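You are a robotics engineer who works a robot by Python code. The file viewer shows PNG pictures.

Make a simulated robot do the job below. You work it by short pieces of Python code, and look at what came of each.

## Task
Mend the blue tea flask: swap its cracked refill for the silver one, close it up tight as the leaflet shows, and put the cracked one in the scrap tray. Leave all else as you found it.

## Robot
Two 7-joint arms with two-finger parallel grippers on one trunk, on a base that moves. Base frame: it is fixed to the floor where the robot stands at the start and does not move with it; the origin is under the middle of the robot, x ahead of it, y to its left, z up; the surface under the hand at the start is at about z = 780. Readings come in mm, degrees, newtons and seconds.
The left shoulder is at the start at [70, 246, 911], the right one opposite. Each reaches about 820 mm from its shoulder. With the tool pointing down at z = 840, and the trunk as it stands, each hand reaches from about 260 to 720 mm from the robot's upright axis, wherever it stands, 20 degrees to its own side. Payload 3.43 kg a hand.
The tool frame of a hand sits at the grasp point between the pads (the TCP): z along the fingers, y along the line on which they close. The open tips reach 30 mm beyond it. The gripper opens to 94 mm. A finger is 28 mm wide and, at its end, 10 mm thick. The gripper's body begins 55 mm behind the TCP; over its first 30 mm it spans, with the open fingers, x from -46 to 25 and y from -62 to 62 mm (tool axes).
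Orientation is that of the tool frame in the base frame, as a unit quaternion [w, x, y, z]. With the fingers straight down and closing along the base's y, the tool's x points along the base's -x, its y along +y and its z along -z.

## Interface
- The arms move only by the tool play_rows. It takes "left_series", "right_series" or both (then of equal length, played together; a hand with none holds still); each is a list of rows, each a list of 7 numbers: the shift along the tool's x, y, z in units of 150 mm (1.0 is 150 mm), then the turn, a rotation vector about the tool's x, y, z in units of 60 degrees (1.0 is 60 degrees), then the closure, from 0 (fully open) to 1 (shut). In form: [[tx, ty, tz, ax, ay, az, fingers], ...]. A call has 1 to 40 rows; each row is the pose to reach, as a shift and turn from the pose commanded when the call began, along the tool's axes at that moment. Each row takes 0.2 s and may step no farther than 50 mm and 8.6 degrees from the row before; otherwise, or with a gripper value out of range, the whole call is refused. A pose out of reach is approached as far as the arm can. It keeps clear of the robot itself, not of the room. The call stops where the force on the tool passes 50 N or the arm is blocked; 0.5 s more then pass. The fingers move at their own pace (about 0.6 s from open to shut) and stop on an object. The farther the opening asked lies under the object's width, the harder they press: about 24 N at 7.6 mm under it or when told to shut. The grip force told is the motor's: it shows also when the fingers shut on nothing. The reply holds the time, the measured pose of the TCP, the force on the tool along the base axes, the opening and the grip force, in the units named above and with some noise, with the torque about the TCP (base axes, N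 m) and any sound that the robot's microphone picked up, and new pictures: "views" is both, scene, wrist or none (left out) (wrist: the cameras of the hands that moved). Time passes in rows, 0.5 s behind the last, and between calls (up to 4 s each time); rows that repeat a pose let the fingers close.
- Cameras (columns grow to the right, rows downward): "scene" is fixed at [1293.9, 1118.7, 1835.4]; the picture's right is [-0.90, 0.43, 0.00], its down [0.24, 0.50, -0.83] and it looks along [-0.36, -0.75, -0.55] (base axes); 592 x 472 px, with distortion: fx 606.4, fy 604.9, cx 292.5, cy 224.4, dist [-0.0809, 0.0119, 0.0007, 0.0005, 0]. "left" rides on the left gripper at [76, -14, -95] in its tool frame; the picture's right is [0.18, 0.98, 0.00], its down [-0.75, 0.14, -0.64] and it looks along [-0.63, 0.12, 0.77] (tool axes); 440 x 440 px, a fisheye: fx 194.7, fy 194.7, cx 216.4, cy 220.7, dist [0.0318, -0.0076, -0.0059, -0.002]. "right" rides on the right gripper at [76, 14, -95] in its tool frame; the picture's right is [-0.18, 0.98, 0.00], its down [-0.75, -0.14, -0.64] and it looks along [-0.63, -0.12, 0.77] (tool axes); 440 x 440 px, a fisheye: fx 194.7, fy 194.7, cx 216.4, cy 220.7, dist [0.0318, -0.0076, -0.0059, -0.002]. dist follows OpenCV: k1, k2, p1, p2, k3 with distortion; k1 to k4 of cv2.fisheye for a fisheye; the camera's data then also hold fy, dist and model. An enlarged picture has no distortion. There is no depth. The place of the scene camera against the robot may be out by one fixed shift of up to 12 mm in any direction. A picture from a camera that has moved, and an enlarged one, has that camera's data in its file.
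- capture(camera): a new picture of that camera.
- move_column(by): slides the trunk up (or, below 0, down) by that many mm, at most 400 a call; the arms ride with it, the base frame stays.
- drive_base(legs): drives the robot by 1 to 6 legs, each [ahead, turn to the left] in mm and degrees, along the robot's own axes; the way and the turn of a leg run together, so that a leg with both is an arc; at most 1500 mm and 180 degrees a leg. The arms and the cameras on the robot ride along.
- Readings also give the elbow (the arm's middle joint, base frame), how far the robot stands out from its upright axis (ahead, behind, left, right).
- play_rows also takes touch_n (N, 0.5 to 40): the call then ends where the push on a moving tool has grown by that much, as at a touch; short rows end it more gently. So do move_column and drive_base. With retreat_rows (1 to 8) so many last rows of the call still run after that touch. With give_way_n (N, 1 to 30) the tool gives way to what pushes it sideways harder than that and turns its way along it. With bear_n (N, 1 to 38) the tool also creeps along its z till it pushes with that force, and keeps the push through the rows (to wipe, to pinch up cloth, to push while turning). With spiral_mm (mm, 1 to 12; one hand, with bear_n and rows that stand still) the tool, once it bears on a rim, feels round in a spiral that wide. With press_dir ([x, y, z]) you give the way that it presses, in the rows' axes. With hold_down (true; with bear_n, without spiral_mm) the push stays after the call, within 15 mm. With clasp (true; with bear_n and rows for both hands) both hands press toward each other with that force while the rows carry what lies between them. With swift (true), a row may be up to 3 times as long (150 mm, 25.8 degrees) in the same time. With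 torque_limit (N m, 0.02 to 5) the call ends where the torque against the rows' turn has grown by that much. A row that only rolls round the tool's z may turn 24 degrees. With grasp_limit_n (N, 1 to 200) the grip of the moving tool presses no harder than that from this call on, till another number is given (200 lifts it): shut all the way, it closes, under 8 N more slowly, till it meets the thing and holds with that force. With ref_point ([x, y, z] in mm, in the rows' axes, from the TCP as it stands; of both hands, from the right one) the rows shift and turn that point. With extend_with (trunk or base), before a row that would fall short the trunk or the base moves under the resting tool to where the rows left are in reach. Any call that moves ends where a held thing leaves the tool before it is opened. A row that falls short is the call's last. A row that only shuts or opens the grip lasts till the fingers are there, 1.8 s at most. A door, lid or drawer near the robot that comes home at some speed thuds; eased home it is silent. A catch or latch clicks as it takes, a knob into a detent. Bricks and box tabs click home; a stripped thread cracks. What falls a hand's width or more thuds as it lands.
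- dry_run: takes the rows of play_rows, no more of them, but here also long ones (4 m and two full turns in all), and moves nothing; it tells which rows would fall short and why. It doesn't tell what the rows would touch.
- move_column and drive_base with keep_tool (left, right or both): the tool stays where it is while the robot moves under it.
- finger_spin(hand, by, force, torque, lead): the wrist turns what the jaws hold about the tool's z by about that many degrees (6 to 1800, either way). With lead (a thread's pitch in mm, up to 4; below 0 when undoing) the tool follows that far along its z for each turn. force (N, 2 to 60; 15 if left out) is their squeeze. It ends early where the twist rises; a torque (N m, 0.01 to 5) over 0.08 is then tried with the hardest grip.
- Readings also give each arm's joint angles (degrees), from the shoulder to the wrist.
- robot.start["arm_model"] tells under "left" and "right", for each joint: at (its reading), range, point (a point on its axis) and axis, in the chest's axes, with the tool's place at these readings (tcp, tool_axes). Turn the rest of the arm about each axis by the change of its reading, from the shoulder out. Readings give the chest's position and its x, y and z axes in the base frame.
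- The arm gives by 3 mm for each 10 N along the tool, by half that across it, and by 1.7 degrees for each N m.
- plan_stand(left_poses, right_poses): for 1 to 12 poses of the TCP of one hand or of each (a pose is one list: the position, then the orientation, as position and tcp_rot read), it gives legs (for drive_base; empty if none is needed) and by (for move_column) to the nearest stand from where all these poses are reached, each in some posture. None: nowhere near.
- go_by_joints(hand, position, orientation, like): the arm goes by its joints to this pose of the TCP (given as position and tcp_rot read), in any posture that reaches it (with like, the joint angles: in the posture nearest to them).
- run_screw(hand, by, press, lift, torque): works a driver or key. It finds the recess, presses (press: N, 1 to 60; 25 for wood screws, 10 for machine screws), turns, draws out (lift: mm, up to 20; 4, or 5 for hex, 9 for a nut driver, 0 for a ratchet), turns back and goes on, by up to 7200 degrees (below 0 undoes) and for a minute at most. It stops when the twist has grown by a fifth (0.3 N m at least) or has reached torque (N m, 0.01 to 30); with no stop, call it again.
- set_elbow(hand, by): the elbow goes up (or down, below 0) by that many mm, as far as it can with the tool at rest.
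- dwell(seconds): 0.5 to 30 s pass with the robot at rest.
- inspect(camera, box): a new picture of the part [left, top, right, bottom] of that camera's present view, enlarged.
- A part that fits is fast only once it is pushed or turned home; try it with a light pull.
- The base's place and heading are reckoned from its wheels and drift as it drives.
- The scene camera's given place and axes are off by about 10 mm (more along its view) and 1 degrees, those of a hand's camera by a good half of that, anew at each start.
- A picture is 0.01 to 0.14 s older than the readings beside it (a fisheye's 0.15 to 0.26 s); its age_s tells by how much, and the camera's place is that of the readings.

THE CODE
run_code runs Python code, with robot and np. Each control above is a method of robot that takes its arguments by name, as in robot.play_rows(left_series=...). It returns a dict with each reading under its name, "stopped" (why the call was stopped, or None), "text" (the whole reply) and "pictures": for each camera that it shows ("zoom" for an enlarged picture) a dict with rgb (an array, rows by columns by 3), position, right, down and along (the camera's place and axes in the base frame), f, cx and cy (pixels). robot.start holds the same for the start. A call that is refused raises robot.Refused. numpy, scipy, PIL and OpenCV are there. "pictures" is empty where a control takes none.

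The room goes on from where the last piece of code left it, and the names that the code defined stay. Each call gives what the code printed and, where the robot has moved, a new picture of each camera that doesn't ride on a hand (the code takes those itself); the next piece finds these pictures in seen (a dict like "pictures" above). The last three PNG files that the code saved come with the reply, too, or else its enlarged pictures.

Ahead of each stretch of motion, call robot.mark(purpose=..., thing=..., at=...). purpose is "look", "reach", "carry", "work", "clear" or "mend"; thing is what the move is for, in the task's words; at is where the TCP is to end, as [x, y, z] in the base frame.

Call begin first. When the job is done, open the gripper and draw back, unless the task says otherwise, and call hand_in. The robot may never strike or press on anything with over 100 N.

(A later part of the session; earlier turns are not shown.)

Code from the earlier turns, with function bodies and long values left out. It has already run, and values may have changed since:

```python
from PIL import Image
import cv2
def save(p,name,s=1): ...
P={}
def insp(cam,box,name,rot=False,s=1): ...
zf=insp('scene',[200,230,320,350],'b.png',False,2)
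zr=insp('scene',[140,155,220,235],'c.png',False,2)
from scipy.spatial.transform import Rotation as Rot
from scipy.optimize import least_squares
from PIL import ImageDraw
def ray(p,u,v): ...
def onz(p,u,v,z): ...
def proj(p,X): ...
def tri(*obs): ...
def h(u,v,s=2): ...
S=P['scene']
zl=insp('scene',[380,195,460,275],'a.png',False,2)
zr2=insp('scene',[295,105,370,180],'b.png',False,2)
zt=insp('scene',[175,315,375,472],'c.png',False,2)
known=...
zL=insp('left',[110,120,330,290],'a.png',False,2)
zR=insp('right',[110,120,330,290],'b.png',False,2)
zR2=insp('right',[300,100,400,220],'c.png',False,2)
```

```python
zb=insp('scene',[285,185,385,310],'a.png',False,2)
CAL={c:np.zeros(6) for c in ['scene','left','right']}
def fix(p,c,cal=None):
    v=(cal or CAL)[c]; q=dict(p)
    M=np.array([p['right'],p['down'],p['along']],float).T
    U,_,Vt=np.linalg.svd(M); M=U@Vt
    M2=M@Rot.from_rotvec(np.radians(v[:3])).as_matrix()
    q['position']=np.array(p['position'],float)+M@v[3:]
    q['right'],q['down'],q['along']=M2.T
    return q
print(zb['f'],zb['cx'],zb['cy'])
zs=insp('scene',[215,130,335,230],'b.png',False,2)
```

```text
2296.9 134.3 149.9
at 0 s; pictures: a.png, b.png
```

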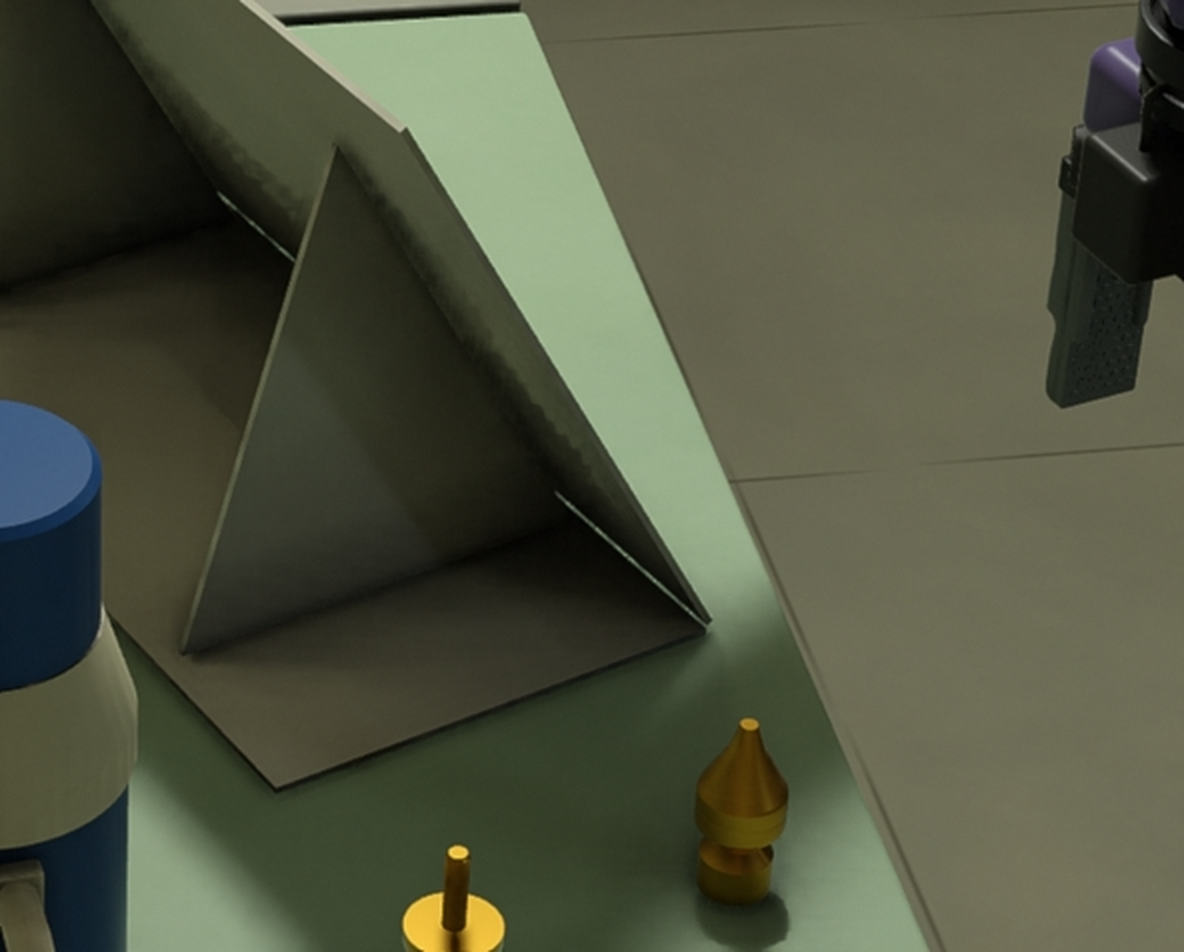

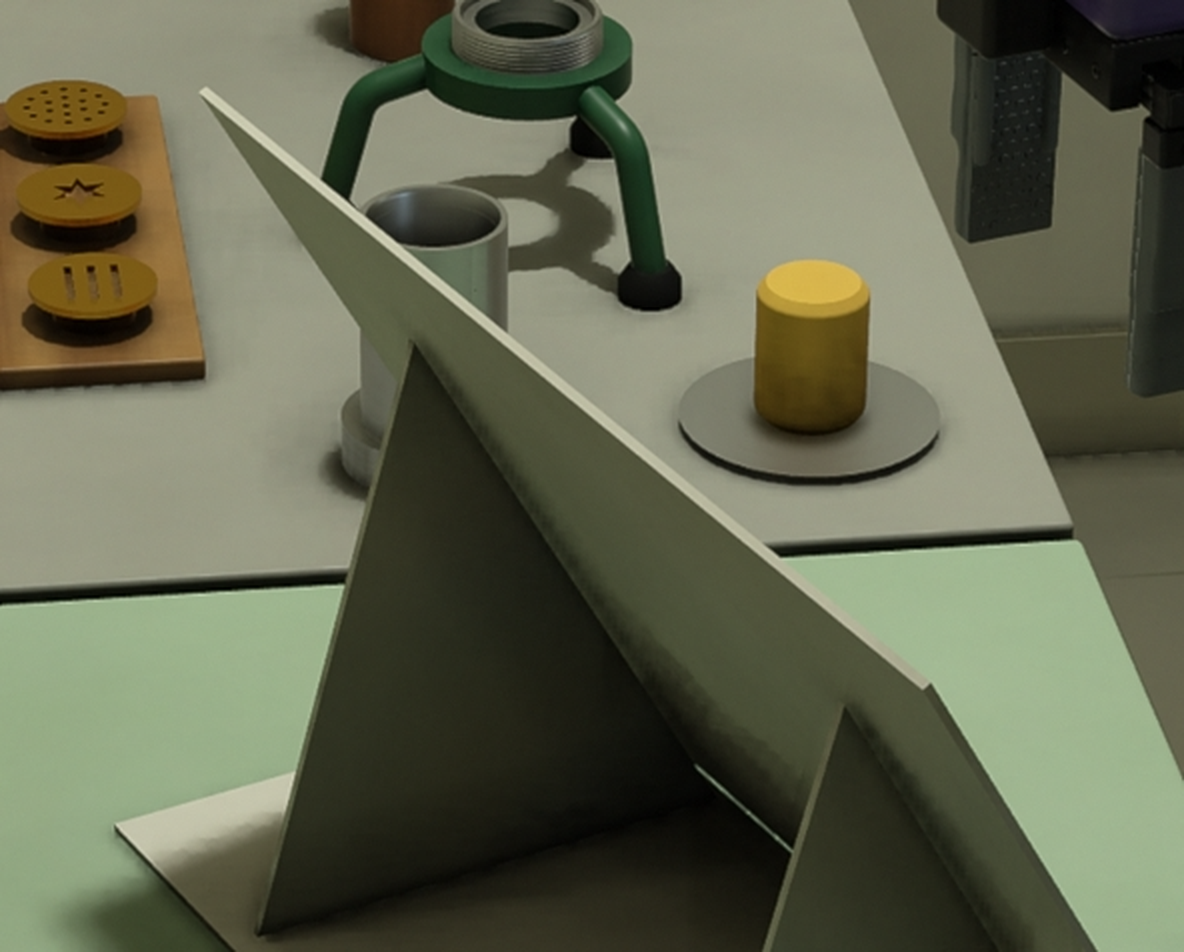

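```python
KN=[('scene',)+k for k in known]+[
('left',zL,h(209,335),(512,163,1021.1)),('left',zL,h(213,437),(540,163,1021.1)),('left',zL,h(627,404),(512,257,1021.1)),('left',zL,h(587,492),(540,257,1021.1)),
('right',zR,h(206,412),(538.2,-215.9,1070.2)),('right',zR,h(247,500),(566.2,-215.9,1070.2)),('right',zR,h(629,337),(538.2,-121.9,1070.2)),('right',zR,h(627,443),(566.2,-121.9,1070.2))]
LM={'A':[('scene',zf,h(1046,530)),('left',zL,h(240,580)),('right',zR2,h(331,749))],
'B':[('scene',zb,h(749,724)),('left',zL,h(120,291)),('right',zR2,h(240,443))],
'dish':[('scene',zt,h(964,926)),('right',zR2,h(751,767))],
'lc':[('scene',zb,h(711,621)),('right',zR,h(626,46)),('left',P['left'],h(174,230))],
'lb':[('scene',zb,h(277,788)),('left',P['left'],h(208,383))],
'lt':[('scene',zb,h(407,128)),('left',P['left'],h(67,534))],
'lt2':[('scene',zs,h(207,88)),('right',P['right'],h(171,574))],
'tc':[('scene',zs,h(1080,541)),('right',P['right'],h(125,181))],
}
def bundle(KN,LM,verbose=True):
    names=list(LM); X0=[tri(*[(fix(p,c),*uv) for c,p,uv in LM[n]])[0] for n in names]
    def unpack(x): return {'scene':x[0:6],'left':x[6:12],'right':x[12:18]},x[18:].reshape(-1,3)
    def res(x):
        cal,Xs=unpack(x); r=[]
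        r+=list(cal['scene']/np.array([.8,.8,.8,10,10,15]))
        for c in ('left','right'): r+=list(cal[c]/np.array([.5,.5,.5,4,4,5]))
        for c,p,uv,X in KN:
            d=np.linalg.norm(np.array(X)-p['position']); sg=np.hypot(.7,.6*p['f']/d)
            r+=list((proj(fix(p,c,cal),X)[0]-uv)/sg)
        for n,X in zip(names,Xs):
            for c,p,uv in LM[n]:
                d=np.linalg.norm(np.array(X)-p['position']); sg=np.hypot(.7,.6*p['f']/d)
                r+=list((proj(fix(p,c,cal),X)[0]-uv)/sg)
        return np.array(r)
    s=least_squares(res,np.r_[CAL['scene'],CAL['left'],CAL['right'],np.ravel(X0)],loss='soft_l1')
    cal,Xs=unpack(s.x)
    if verbose:
        print({k:np.round(v,2).tolist() for k,v in cal.items()}); print(dict(zip(names,Xs))); print(res(s.x))
    return cal,dict(zip(names,Xs))
cal,LX=bundle(KN,LM); CAL.update(cal)
```

```text
{'scene': [0.32, 0.74, -1.07, 4.41, 2.87, 14.21], 'left': [-0.35, -0.21, 0.47, 1.96, 0.35, -3.92], 'right': [-0.21, 0.06, 0.16, 1.79, -0.15, -2.38]}
{'A': array([732.9, 139.8, 890.1]), 'B': array([585.7,  76. , 848.5]), 'dish': array([880.9, 519.4, 797.5]), 'lc': array([521.1, -52.6, 783.4]), 'lb': array([710. , -34.8, 778.4]), 'lt': array([ 668.6,  -36.1, 1043.2]), 'lt2': array([ 713.9, -452.6, 1043.8]), 'tc': array([ 361.6, -496.8,  777.7])}
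[ 0.4  0.9 -1.3  0.4  0.3  0.9 -0.7 -0.4  0.9  0.5  0.1 -0.8 -0.4  0.1  0.3  0.4 -0.  -0.5  0.2  0.7  1.7  0.2 -0.9 -0.9 -0.2  0.6  1.3 -0.5 -1.7
 -0.4  0.2 -0.6  0.3  1.5 -0.1 -1.3 -0.5  0.7 -0.3 -1.2  0.9  0.9 -0.  -0.6 -0.2  0.6  0.5  0.2 -0.2 -0.  -0.1  0.5  0.2 -0.3  0.4  0.  -0.3  0.1
 -0.3 -0.   0.1 -0.3 -0.5 -0.2  0.2 -0.1  0.3 -0.4 -0.  -0.   0.  -0.   0.   0.5 -1.   0.4  0.   0.1 -0.2  0.2 -0.1 -0.   0.1 -0.2]
at 0 s; pictures: none, as the robot has not moved
```

```python
ZT=779.
def sc(p): return fix(p,'scene')
def axis_z(p,u,v,xy):
    o,d=ray(p,u,v); t=((np.array(xy)-o[:2])@d[:2])/(d[:2]@d[:2]); return o+t*d
def front_z(p,u,v,xy,r):
    o,d=ray(p,u,v); n=d[:2]/np.linalg.norm(d[:2]); return axis_z(p,u,v,np.array(xy)-r*n)
def width(p,u1,u2,v,xy): return np.linalg.norm((axis_z(p,*h(u1,v),xy)-axis_z(p,*h(u2,v),xy))[:2])
q=sc(zf)
fr=onz(q,*h(553,857),ZT); o,d=ray(q,*h(553,857)); n=d[:2]/np.linalg.norm(d[:2])
F=fr[:2]+42*n; print('flask',fr,F)
print('top',axis_z(q,*h(549,127),F),'cup d',width(q,421,677,140,F),'shoulder d',width(q,390,714,385,F),'body',width(q,402,703,480,F),width(q,410,699,760,F))
print('cup bottom',front_z(q,*h(550,363),F,36),'shoulder bottom',front_z(q,*h(552,527),F,46),'band top',axis_z(q,*h(552,380),F),axis_z(q,*h(552,428),F))
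print('handle mounts',front_z(q,*h(585,568),F,47),front_z(q,*h(585,782),F,47))
q=sc(zr); fr=onz(q,*h(622,820),ZT); o,d=ray(q,*h(622,820)); n=d[:2]/np.linalg.norm(d[:2])
for rr in (20,25,30):
    RF=fr[:2]+rr*n; print('refill',RF,axis_z(q,*h(572,158),RF),width(q,485,659,160,RF),width(q,502,640,158,RF),width(q,437,738,340,RF))
q=sc(zt)
for nme,uv in dict(a=(195,778),b=(775,595)).items(): print(nme,onz(q,*h(*uv),ZT))
for z in (820,825,830): print(z,[onz(q,*h(*uv),z)[:2] for uv in [(95,435),(648,274),(785,520),(190,710)]])
bc=onz(q,*h(413,297),ZT); print('brassC',bc,axis_z(q,*h(407,61),bc[:2]))
q=sc(S)
for n,(u,v) in dict(edge1=(652,375),edge2=(897,940),back1=(317,395),back2=(302,940),leaf1=(590,577),leaf2=(701,536),leaf3=(452,436)).items():
    print(n,onz(q,*h(u,v),ZT))
zz=insp('right',[340,190,440,300],'a.png',False,2)
```

```text
flask [879.9 100.9 779. ] [864.2  62. ]
top [ 862.3   62.8 1026.5] cup d 73.9624251916702 shoulder d 96.87051668453283 body 91.27176745906239 91.40311275128693
cup bottom [876.4  95.9 968.3] shoulder bottom [880.2 105.1 915.1] band top [862.5  62.7 933.6] [862.7  62.6 915.2]
handle mounts [871.8 109.7 900. ] [872.4 109.4 814.7]
refill [ 887.4 -484.1] [ 884.7 -483.5  966.4] 43.255620314082066 34.300682877305675 75.97481951201323
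refill [ 886.1 -489. ] [ 883.5 -488.3  963.7] 43.38714650992611 34.40498003686446 76.20583409272689
refill [ 884.9 -493.8] [ 882.3 -493.2  961.1] 43.51867270577048 34.50927719642307 76.43684867344045
a [1087.2  348.1  779. ]
b [870.2 361.3 779. ]
820 [array([1080.9,  223.3]), array([862.9, 233.7]), array([868.4, 362.5]), array([1087.9,  351.7])]
825 [array([1081.9,  227.7]), array([865., 238.]), array([870.4, 366.2]), array([1088.9,  355.5])]
830 [array([1082.9,  232.1]), array([867.1, 242.4]), array([872.5, 370. ]), array([1089.8,  359.3])]
brassC [936.3 170.8 779. ] [935.9 170.9 905. ]
edge1 [ 366.8 -491.7  779. ]
edge2 [675.3 603.2 779. ]
back1 [ 918.7 -655.2  779. ]
back2 [1208.2  359.2  779. ]
leaf1 [706.7 -34.1 779. ]
leaf2 [521.8 -53.  779. ]
leaf3 [ 754.7 -443.7  779. ]
at 0 s; pictures: a.png
```

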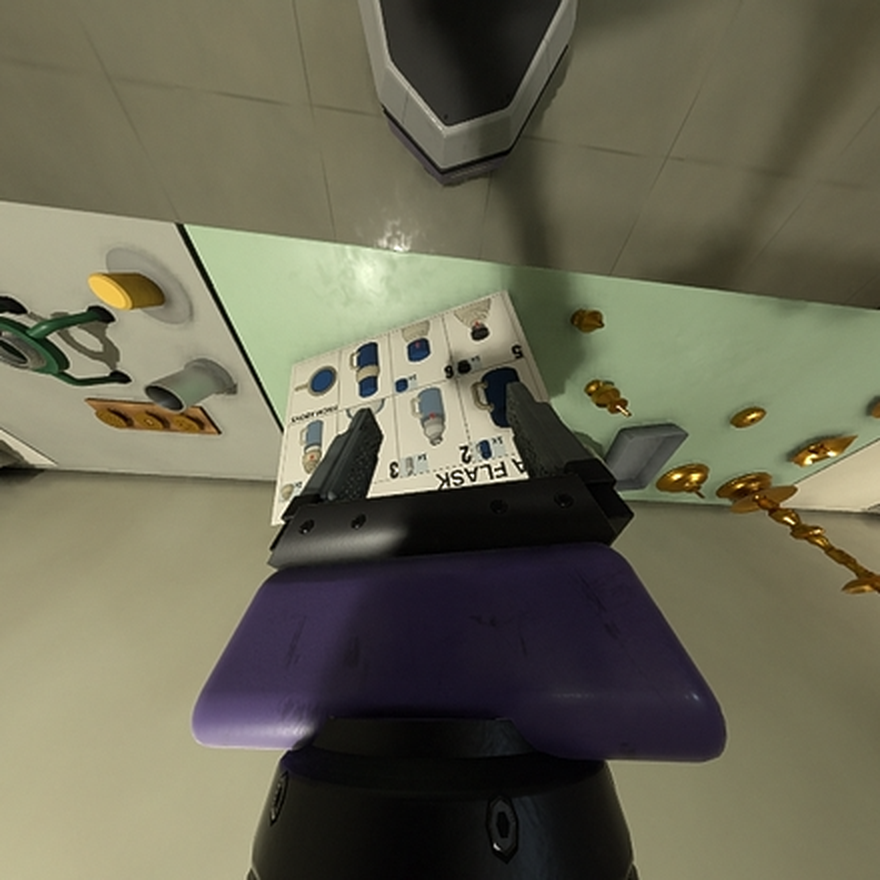

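```python
zc=insp('scene',[380,160,592,460],'a.png',False,2)
q=sc(zc)
im=Image.open('a.png'); dr=ImageDraw.Draw(im)
def poly(dr,q,pts,col,s=2):
    uv=(proj(q,pts)+.5)*s-.5; dr.line([tuple(a) for a in uv],fill=col,width=1)
def circ(c,r,z=None,n=60):
    a=np.linspace(0,2*np.pi,n); return np.c_[c[0]+r*np.cos(a),c[1]+r*np.sin(a),np.full(n,c[2] if z is None else z)]
poly(dr,q,[(0,0,z) for z in range(0,1100,50)],'red')
for z in (250,779,911): poly(dr,q,[(100,100,z),(100,-100,z),(-100,-100,z),(-100,100,z),(100,100,z)],'yellow')
poly(dr,q,circ((0,0,0),280),'cyan')
im.save('a.png')
_=insp('right',[100,20,330,130],'b.png',False,2)
_=insp('scene',[235,285,285,345],'c.png',False,2); zh=_
```

```text
at 0 s; pictures: a.png, b.png, c.png
```

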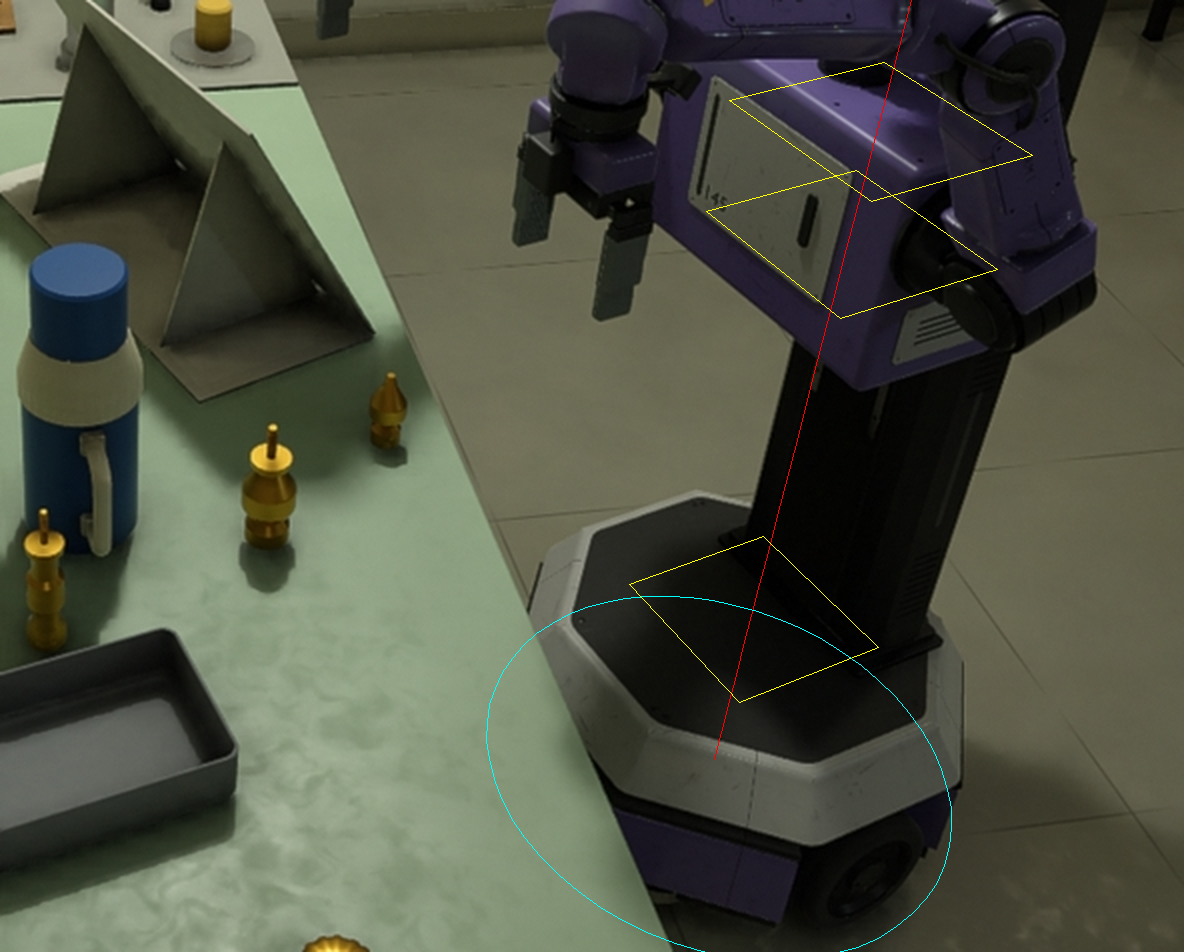

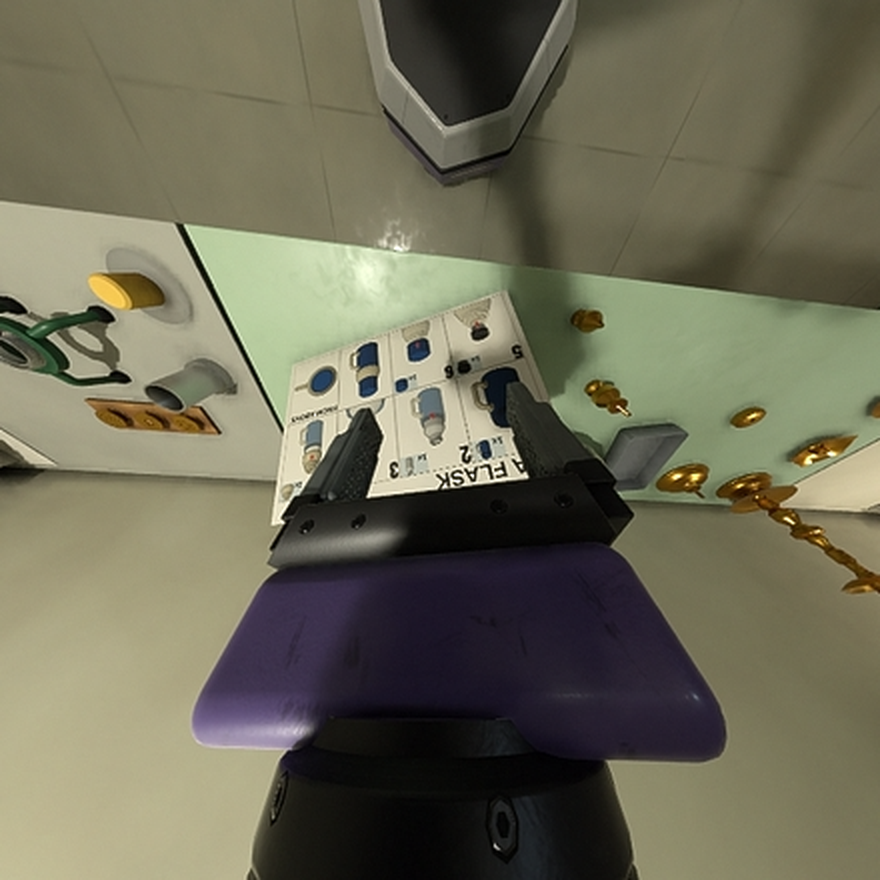

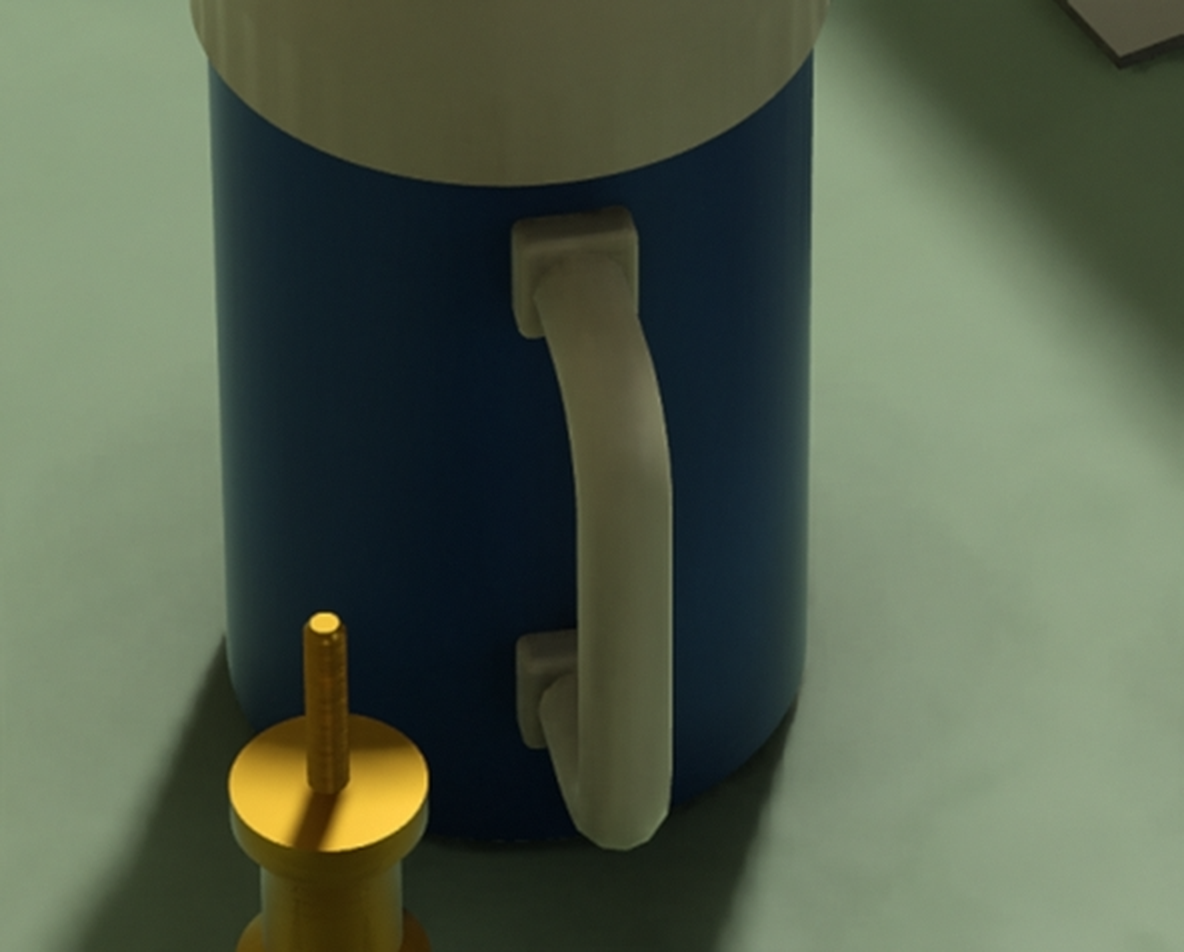

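```python
AM=robot.start['arm_model']
def fk(hand,qd,chest,CR=np.eye(3)):
    m=AM[hand]; R=np.eye(3); t=np.zeros(3); pts=[]
    for i in range(7):
        p=np.array(m['point'][i]); a=np.array(m['axis'][i]); a=a/np.linalg.norm(a)
        pts.append(R@p+t)
        Ri=Rot.from_rotvec(a*np.radians(qd[i]-m['at'][i])).as_matrix()
        t=t+R@(p-Ri@p); R=R@Ri
    tcp=R@np.array(m['tcp'])+t; RT=R@np.array(m['tool_axes']).T
    return CR@tcp+chest,CR@RT,np.array(pts)@CR.T+chest
def ik(hand,pos,R,chest,q0,CR=np.eye(3),w=.02):
    lo,hi=np.array(AM[hand]['range']).T; q0=np.clip(np.array(q0,float),lo+1,hi-1)
    def res(q):
        p,RT,_=fk(hand,q,chest,CR)
        return np.r_[p-pos,np.degrees(Rot.from_matrix(R.T@RT).as_rotvec())*3,w*(q-q0)]
    s=least_squares(res,q0,bounds=(lo,hi)); return s.x,np.linalg.norm(s.fun[:6])
def Rz(a): return Rot.from_euler('z',a,degrees=True).as_matrix()
RD=np.diag([-1.,1,-1])
def down(yaw=0,tilt=0):
    # tilt>0: fingers lean toward direction yaw
    return Rz(yaw)@Rot.from_euler('y',-tilt,degrees=True).as_matrix()@RD
print(down(-102,50))
qL=robot.start['left_joint angles']; qR=robot.start['right_joint angles']
for ch in [np.array([350,0,1180.])]:
    for hand,nm,pos,R in [('left','handle',(880,142,897),down(-102,50)),('left','tray',(976,296,835),down(0,30)),('left','pickcr',(675,45,890),down(-90,60)),
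        ('right','cup',(862,60,1015),down(30)),('right','lift',(862,60,1160),down(30)),('right','refill',(885,-488,975),down(-20)),('right','table1',(850,-300,815),down(0)),('right','table2',(920,-100,812),down(0)),('right','front',(675,45,975),down(60))]:
        q,e=ik(hand,np.array(pos,float),R,ch,qL if hand=='left' else qR); pts=fk(hand,q,ch)[2]
        print(hand,nm,q,round(e,1),'elbow',pts[3],'wrist',pts[5])
```

```text
[[ 0.1  1.  -0.2]
 [ 0.6 -0.2 -0.7]
 [-0.8  0.  -0.6]]
left handle [103.6  35.8  39.7  79.8  13.7 -62.9 -95.3] 0.0 elbow [ 664.1  400.4 1215.8] wrist [ 910.2  284.3 1019.2]
left tray [115.4   9.    0.6  86.  -10.1   0.6   0.8] 0.0 elbow [ 690.9  291.3 1276.2] wrist [881.  296.  999.6]
left pickcr [ 86.7  60.1  54.1 129.4 -39.  -13.5 -78.8] 0.1 elbow [ 583.7  485.3 1153.3] wrist [675.  209.5 985.1]
right cup [136.3 -23.   27.2  72.7  14.8 -69.6  26.3] 0.0 elbow [ 619.4 -120.7 1350.7] wrist [ 862.    60.1 1205. ]
right lift [147.6 -22.6  25.8  62.8  31.7 -94.   31.2] 0.0 elbow [ 582.9 -123.  1387.2] wrist [ 862.    60.1 1350. ]
right refill [135.3  26.3 -12.7  77.5   5.8 -62.2  15.7] 0.0 elbow [ 621.  -380.2 1342.3] wrist [ 885.1 -487.9 1165. ]
right table1 [119.7  10.7   0.1  94.7  -5.3 -29.1   9.6] 0.0 elbow [ 681.6 -299.9 1295.5] wrist [ 850.  -299.9 1005. ]
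right table2 [108.7 -18.6   1.   68.1  19.7 -46.4  24.2] 0.0 elbow [ 689.1 -153.5 1239.9] wrist [ 920.   -99.9 1002. ]
right front [138.1  -3.3  54.7 114.9 -32.2 -53.7  37.7] 0.0 elbow [ 624.8 -205.7 1382.7] wrist [ 674.9   45.  1165. ]
at 0 s; pictures: none, as the robot has not moved
```

```python
ST=dict(robot.start)
def upd(r,show=True):
    ST.update({k:v for k,v in r.items() if k!='pictures'})
    if show: print(r['text'])
    return r
robot.mark(purpose='reach',thing='blue tea flask',at=[902,-169,1370])
r=upd(robot.move_column(by=270))
P1={c:robot.capture(camera=c)['pictures'][c] for c in ('left','right')}
save(P1['left'],'a.png',2)
z1=insp('right',[130,105,270,215],'b.png',True,2)
```

```text
t: 3.9
left_position: [526.1, 209.2, 1321.7]
left_tcp_rot: [-0.001, 0.001, 1.0, 0.001]
left_contact_force: [-0.3, 0.0, 0.6]
left_ft_torque: [0.0, 0.0, 0.0]
left_opening: 93.9
left_grasp_force: 0.0
left_joint angles: [159.5, 0.9, 7.9, 63.0, 37.0, -119.4, 47.3]
left_elbow: [199.4, 243.7, 1441.7]
right_position: [553.7, -168.9, 1368.7]
right_tcp_rot: [0.0, 0.0, 1.0, 0.0]
right_contact_force: [-0.1, 0.0, 0.3]
right_ft_torque: [0.01, 0.04, -0.03]
right_opening: 94.1
right_grasp_force: 0.0
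right_joint angles: [143.6, -2.8, 16.6, 29.9, 54.6, -151.3, 74.5]
right_elbow: [262.4, -224.5, 1397.0]
trunk travel left (down, up): [-761.0, 79.0]
robot x, y, heading: [-1.8, 1.7, -0.4]
stands out: [608.0, 272.0, 309.0, 309.0]
chest position: [0.2, -0.6, 1182.0]
chest axes: [[1.0, 0.0, -0.0006], [0.0, 1.0, 0.0], [0.0006, 0.0, 1.0]]
at 4 s; pictures: scene, a.png, b.png
```

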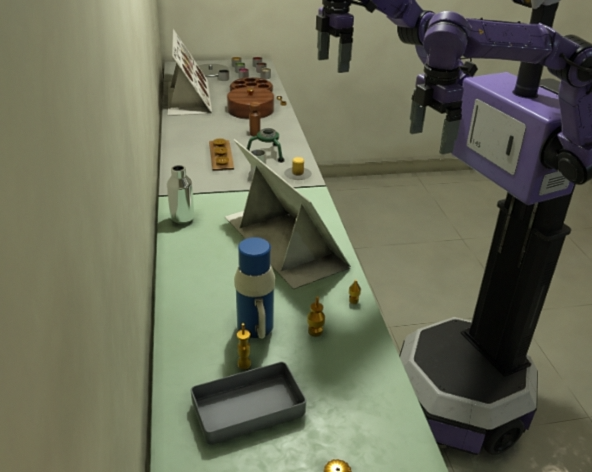

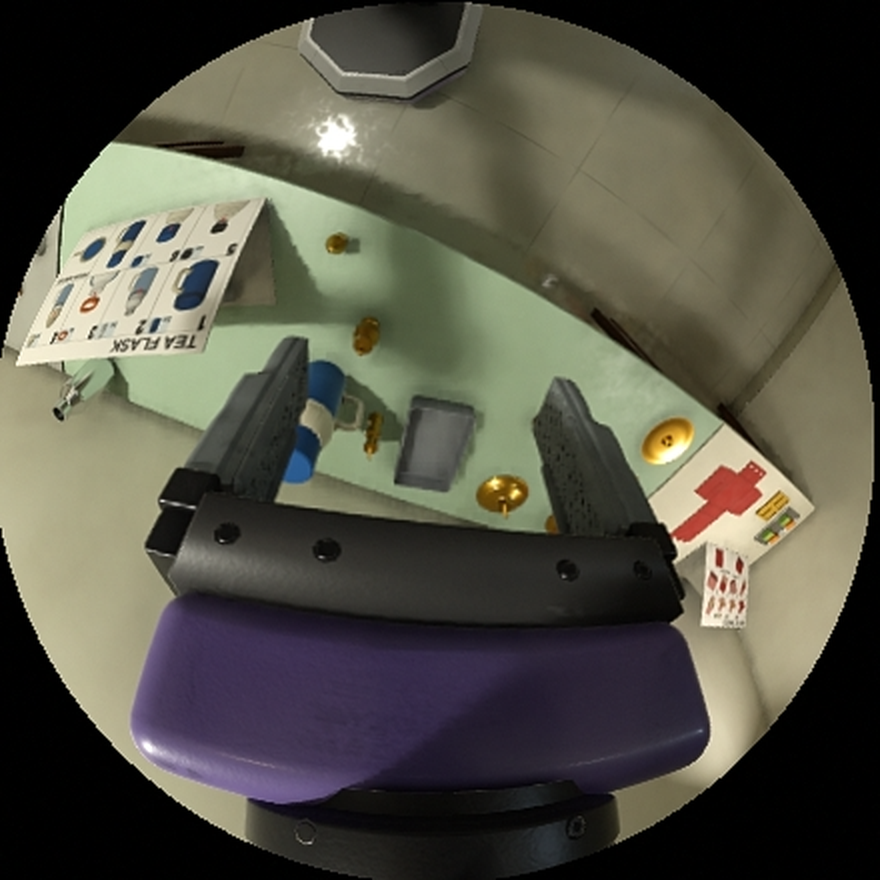

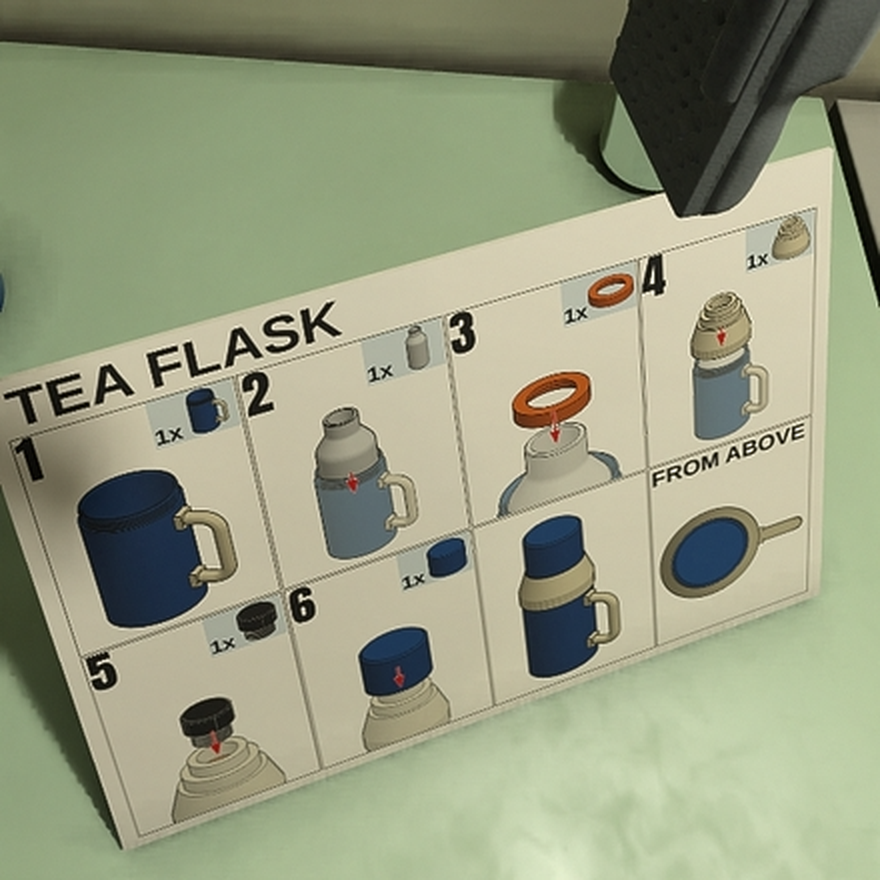

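```python
z2=insp('right',[150,135,200,185],'a.png',True,2)
z3=insp('left',[135,165,215,245],'b.png',False,2)
z4=insp('scene',[300,10,480,160],'c.png',False,2)
```

```text
at 4 s; pictures: a.png, b.png, c.png
```

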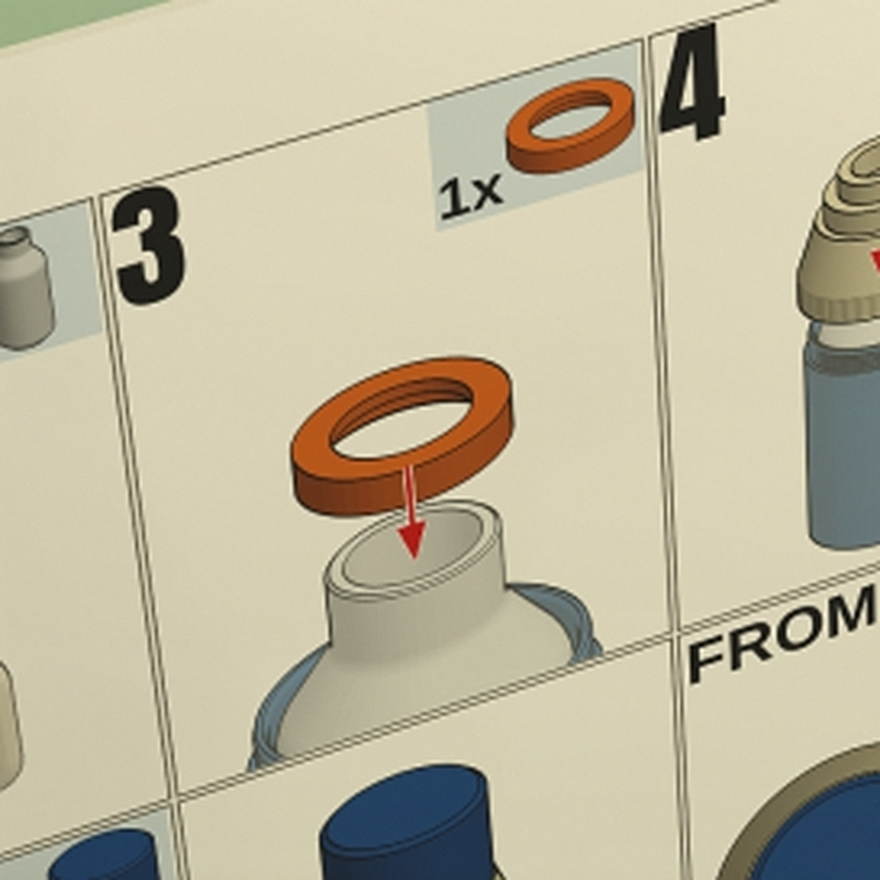

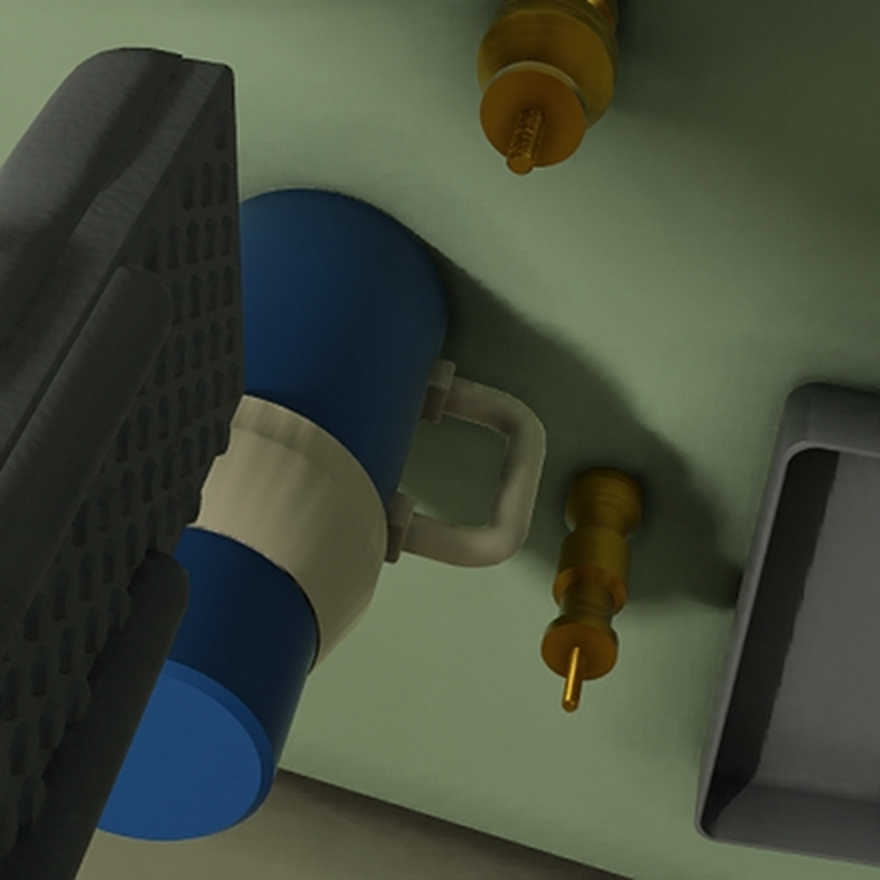

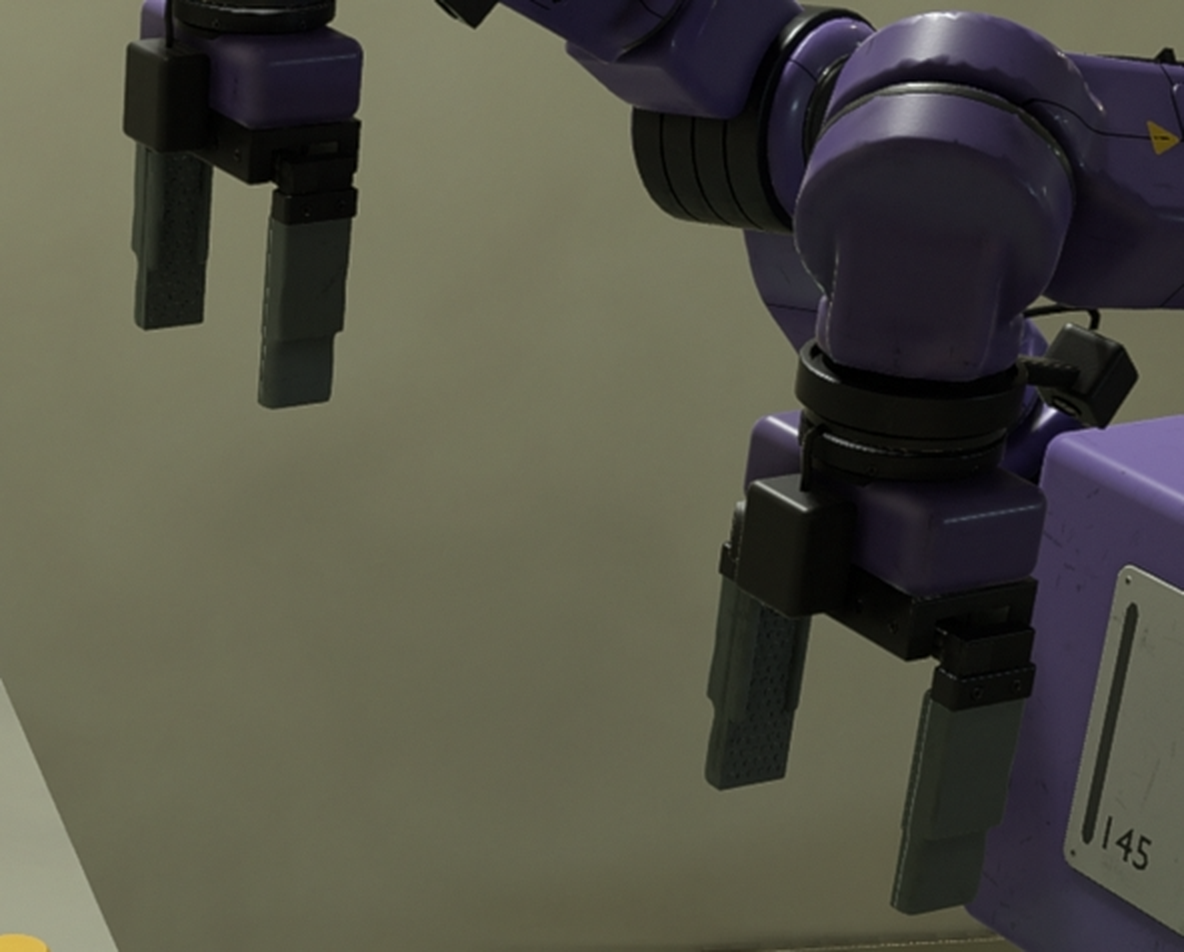

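```python
KN+=[('scene',z4,h(723,789),(540.1,162.2,1291.7)),('scene',z4,h(785,777),(512.1,162.2,1291.7)),('scene',z4,h(891,902),(540.1,256.2,1291.7)),
('scene',z4,h(145,330),(567.7,-215.9,1338.7)),('scene',z4,h(203,323),(539.7,-215.9,1338.7)),('scene',z4,h(258,402),(567.7,-121.9,1338.7))]
LM['A'].append(('left',z3,h(520,163))); LM['C']=[('left',z3,h(569,705)),('scene',zh,h(324,622))]
LM['lt2'].append(('right',z1,h(879-833,879-148))); LM['lc'].append(('right',z1,h(879-122,879-848)))
cal,LX=bundle(KN,LM); CAL.update(cal)
robot.mark(purpose='reach',thing='blue tea flask',at=[898,-171,1369])
r=upd(robot.drive_base(legs=[[345,0]]))
P2={c:robot.capture(camera=c)['pictures'][c] for c in ('left','right')}
save(P2['left'],'a.png',2); save(P2['right'],'b.png',2)
```

```text
{'scene': [0.36, 1.02, -1.3, -2.65, 4.78, 14.64], 'left': [0.15, -0.07, 0.72, 1.44, 1.7, -4.07], 'right': [0.55, -0.15, 0.24, 2.33, 1.75, -1.68]}
{'A': array([731.8, 138.9, 888.2]), 'B': array([583.9,  76.1, 847.6]), 'dish': array([879.3, 517.9, 793.4]), 'lc': array([518.7, -52. , 782.8]), 'lb': array([707.7, -35.4, 776.1]), 'lt': array([ 668.1,  -36.9, 1041.8]), 'lt2': array([ 713. , -453.7, 1041.7]), 'tc': array([ 355.7, -501.2,  774. ]), 'C': array([934.5, 168.4, 900.6])}
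[ 0.4  1.3 -1.6 -0.3  0.5  1.   0.3 -0.1  1.4  0.4  0.4 -0.8  1.1 -0.3  0.5  0.6  0.4 -0.3 -0.1  0.7  1.3  0.4 -1.  -0.7 -0.7 -0.2  0.7 -1.1 -2.
 -1.   0.4 -0.4  0.5  1.8 -0.2 -1.6 -0.5  0.5 -0.4 -1.1  0.8  1.3  0.  -1.   0.1  0.6 -0.4 -0.2  1.9 -0.6 -0.2 -0.   0.   0.8  1.2  0.5 -0.4  0.9
  0.3  0.3 -1.1  0.1 -0.1  1.1  0.6 -0.5  0.6 -0.2  0.3  0.2 -0.4  0.2 -0.4 -0.   0.2 -0.4  0.1 -0.1  0.3  0.9  0.3 -0.1 -0.5 -0.6  0.1  0.1 -0.3
  0.2  0.   0.6 -1.4  0.5 -0.5 -0.2 -0.5  0.6  0.4 -1.1  0.1  0.  -0.   0.2 -0.1  0.   0.   0. ]
t: 6.9
left_position: [873.4, 210.2, 1321.8]
left_tcp_rot: [0.0, 0.002, 1.0, 0.0]
left_contact_force: [0.1, 0.2, -0.4]
left_ft_torque: [0.0, -0.05, -0.03]
left_opening: 93.9
left_grasp_force: 0.0
left_joint angles: [159.4, 0.8, 7.9, 62.8, 37.1, -119.5, 47.4]
left_elbow: [545.9, 248.2, 1444.4]
right_position: [897.0, -168.0, 1370.7]
right_tcp_rot: [0.002, 0.003, 1.0, 0.0]
right_contact_force: [0.1, -0.4, -0.1]
right_ft_torque: [-0.01, 0.0, 0.02]
right_opening: 94.1
right_grasp_force: 0.1
right_joint angles: [143.6, -2.8, 16.6, 29.9, 54.7, -151.5, 74.7]
right_elbow: [609.6, -222.8, 1398.1]
trunk travel left (down, up): [-762.0, 78.0]
robot x, y, heading: [342.9, 6.0, -0.6]
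stands out: [605.0, 272.0, 309.0, 309.0]
chest position: [345.6, 3.4, 1180.8]
chest axes: [[1.0, -0.0056, 0.0007], [0.0056, 1.0, 0.0], [-0.0007, 0.0, 1.0]]
at 7 s; pictures: scene, a.png, b.png
```

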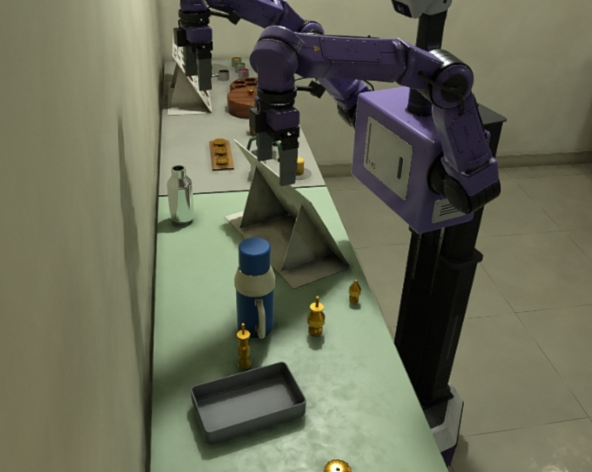

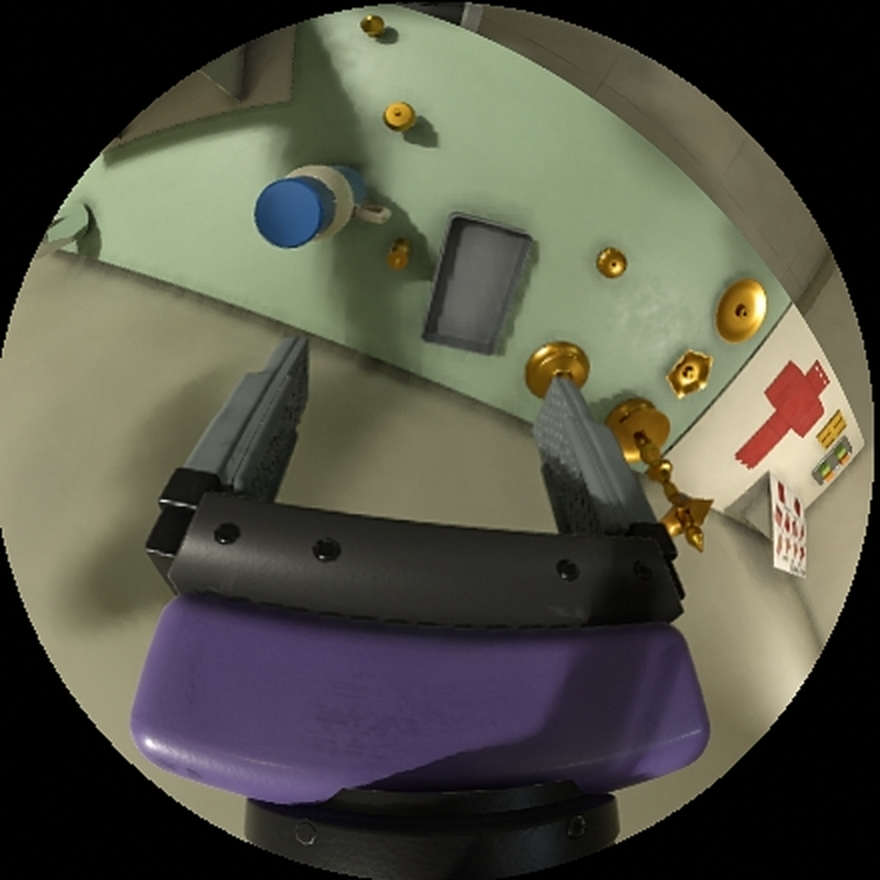

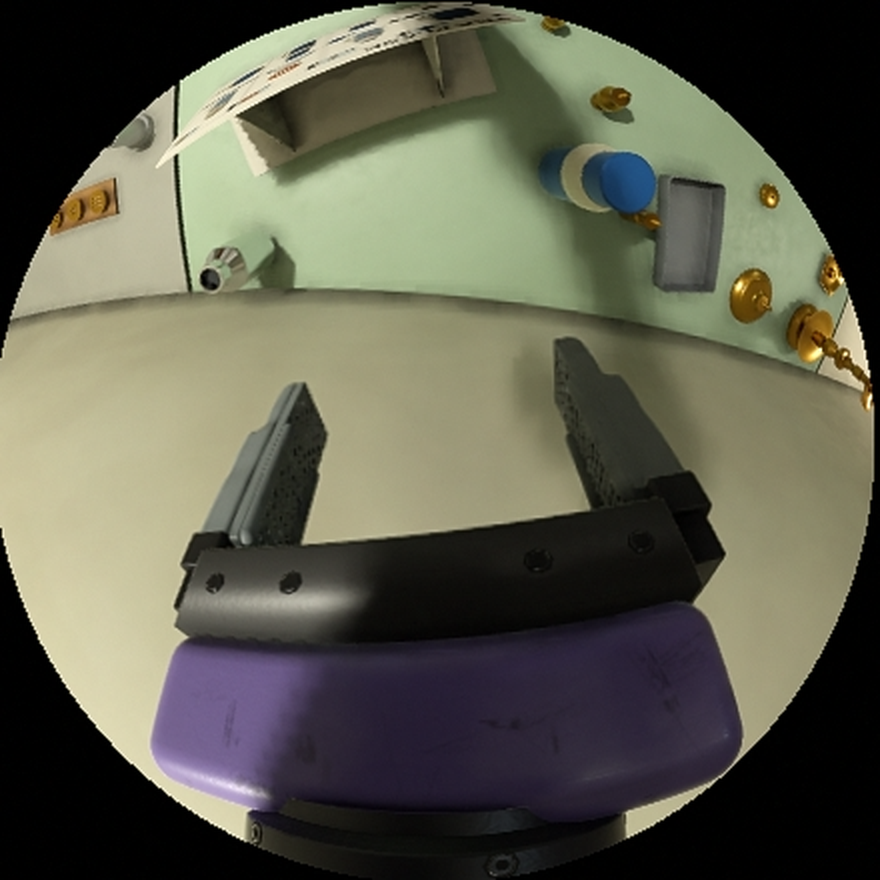

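```python
y1=insp('left',[115,40,225,150],'a.png',False,2)
y2=insp('right',[235,35,345,130],'b.png',False,2)
y3=insp('scene',[170,50,320,195],'c.png',False,2)
r=robot.capture(camera='scene'); print(r.keys())
```

```text
dict_keys(['stopped', 'text', 'taken', 'pictures'])
at 7 s; pictures: a.png, b.png, c.png
```

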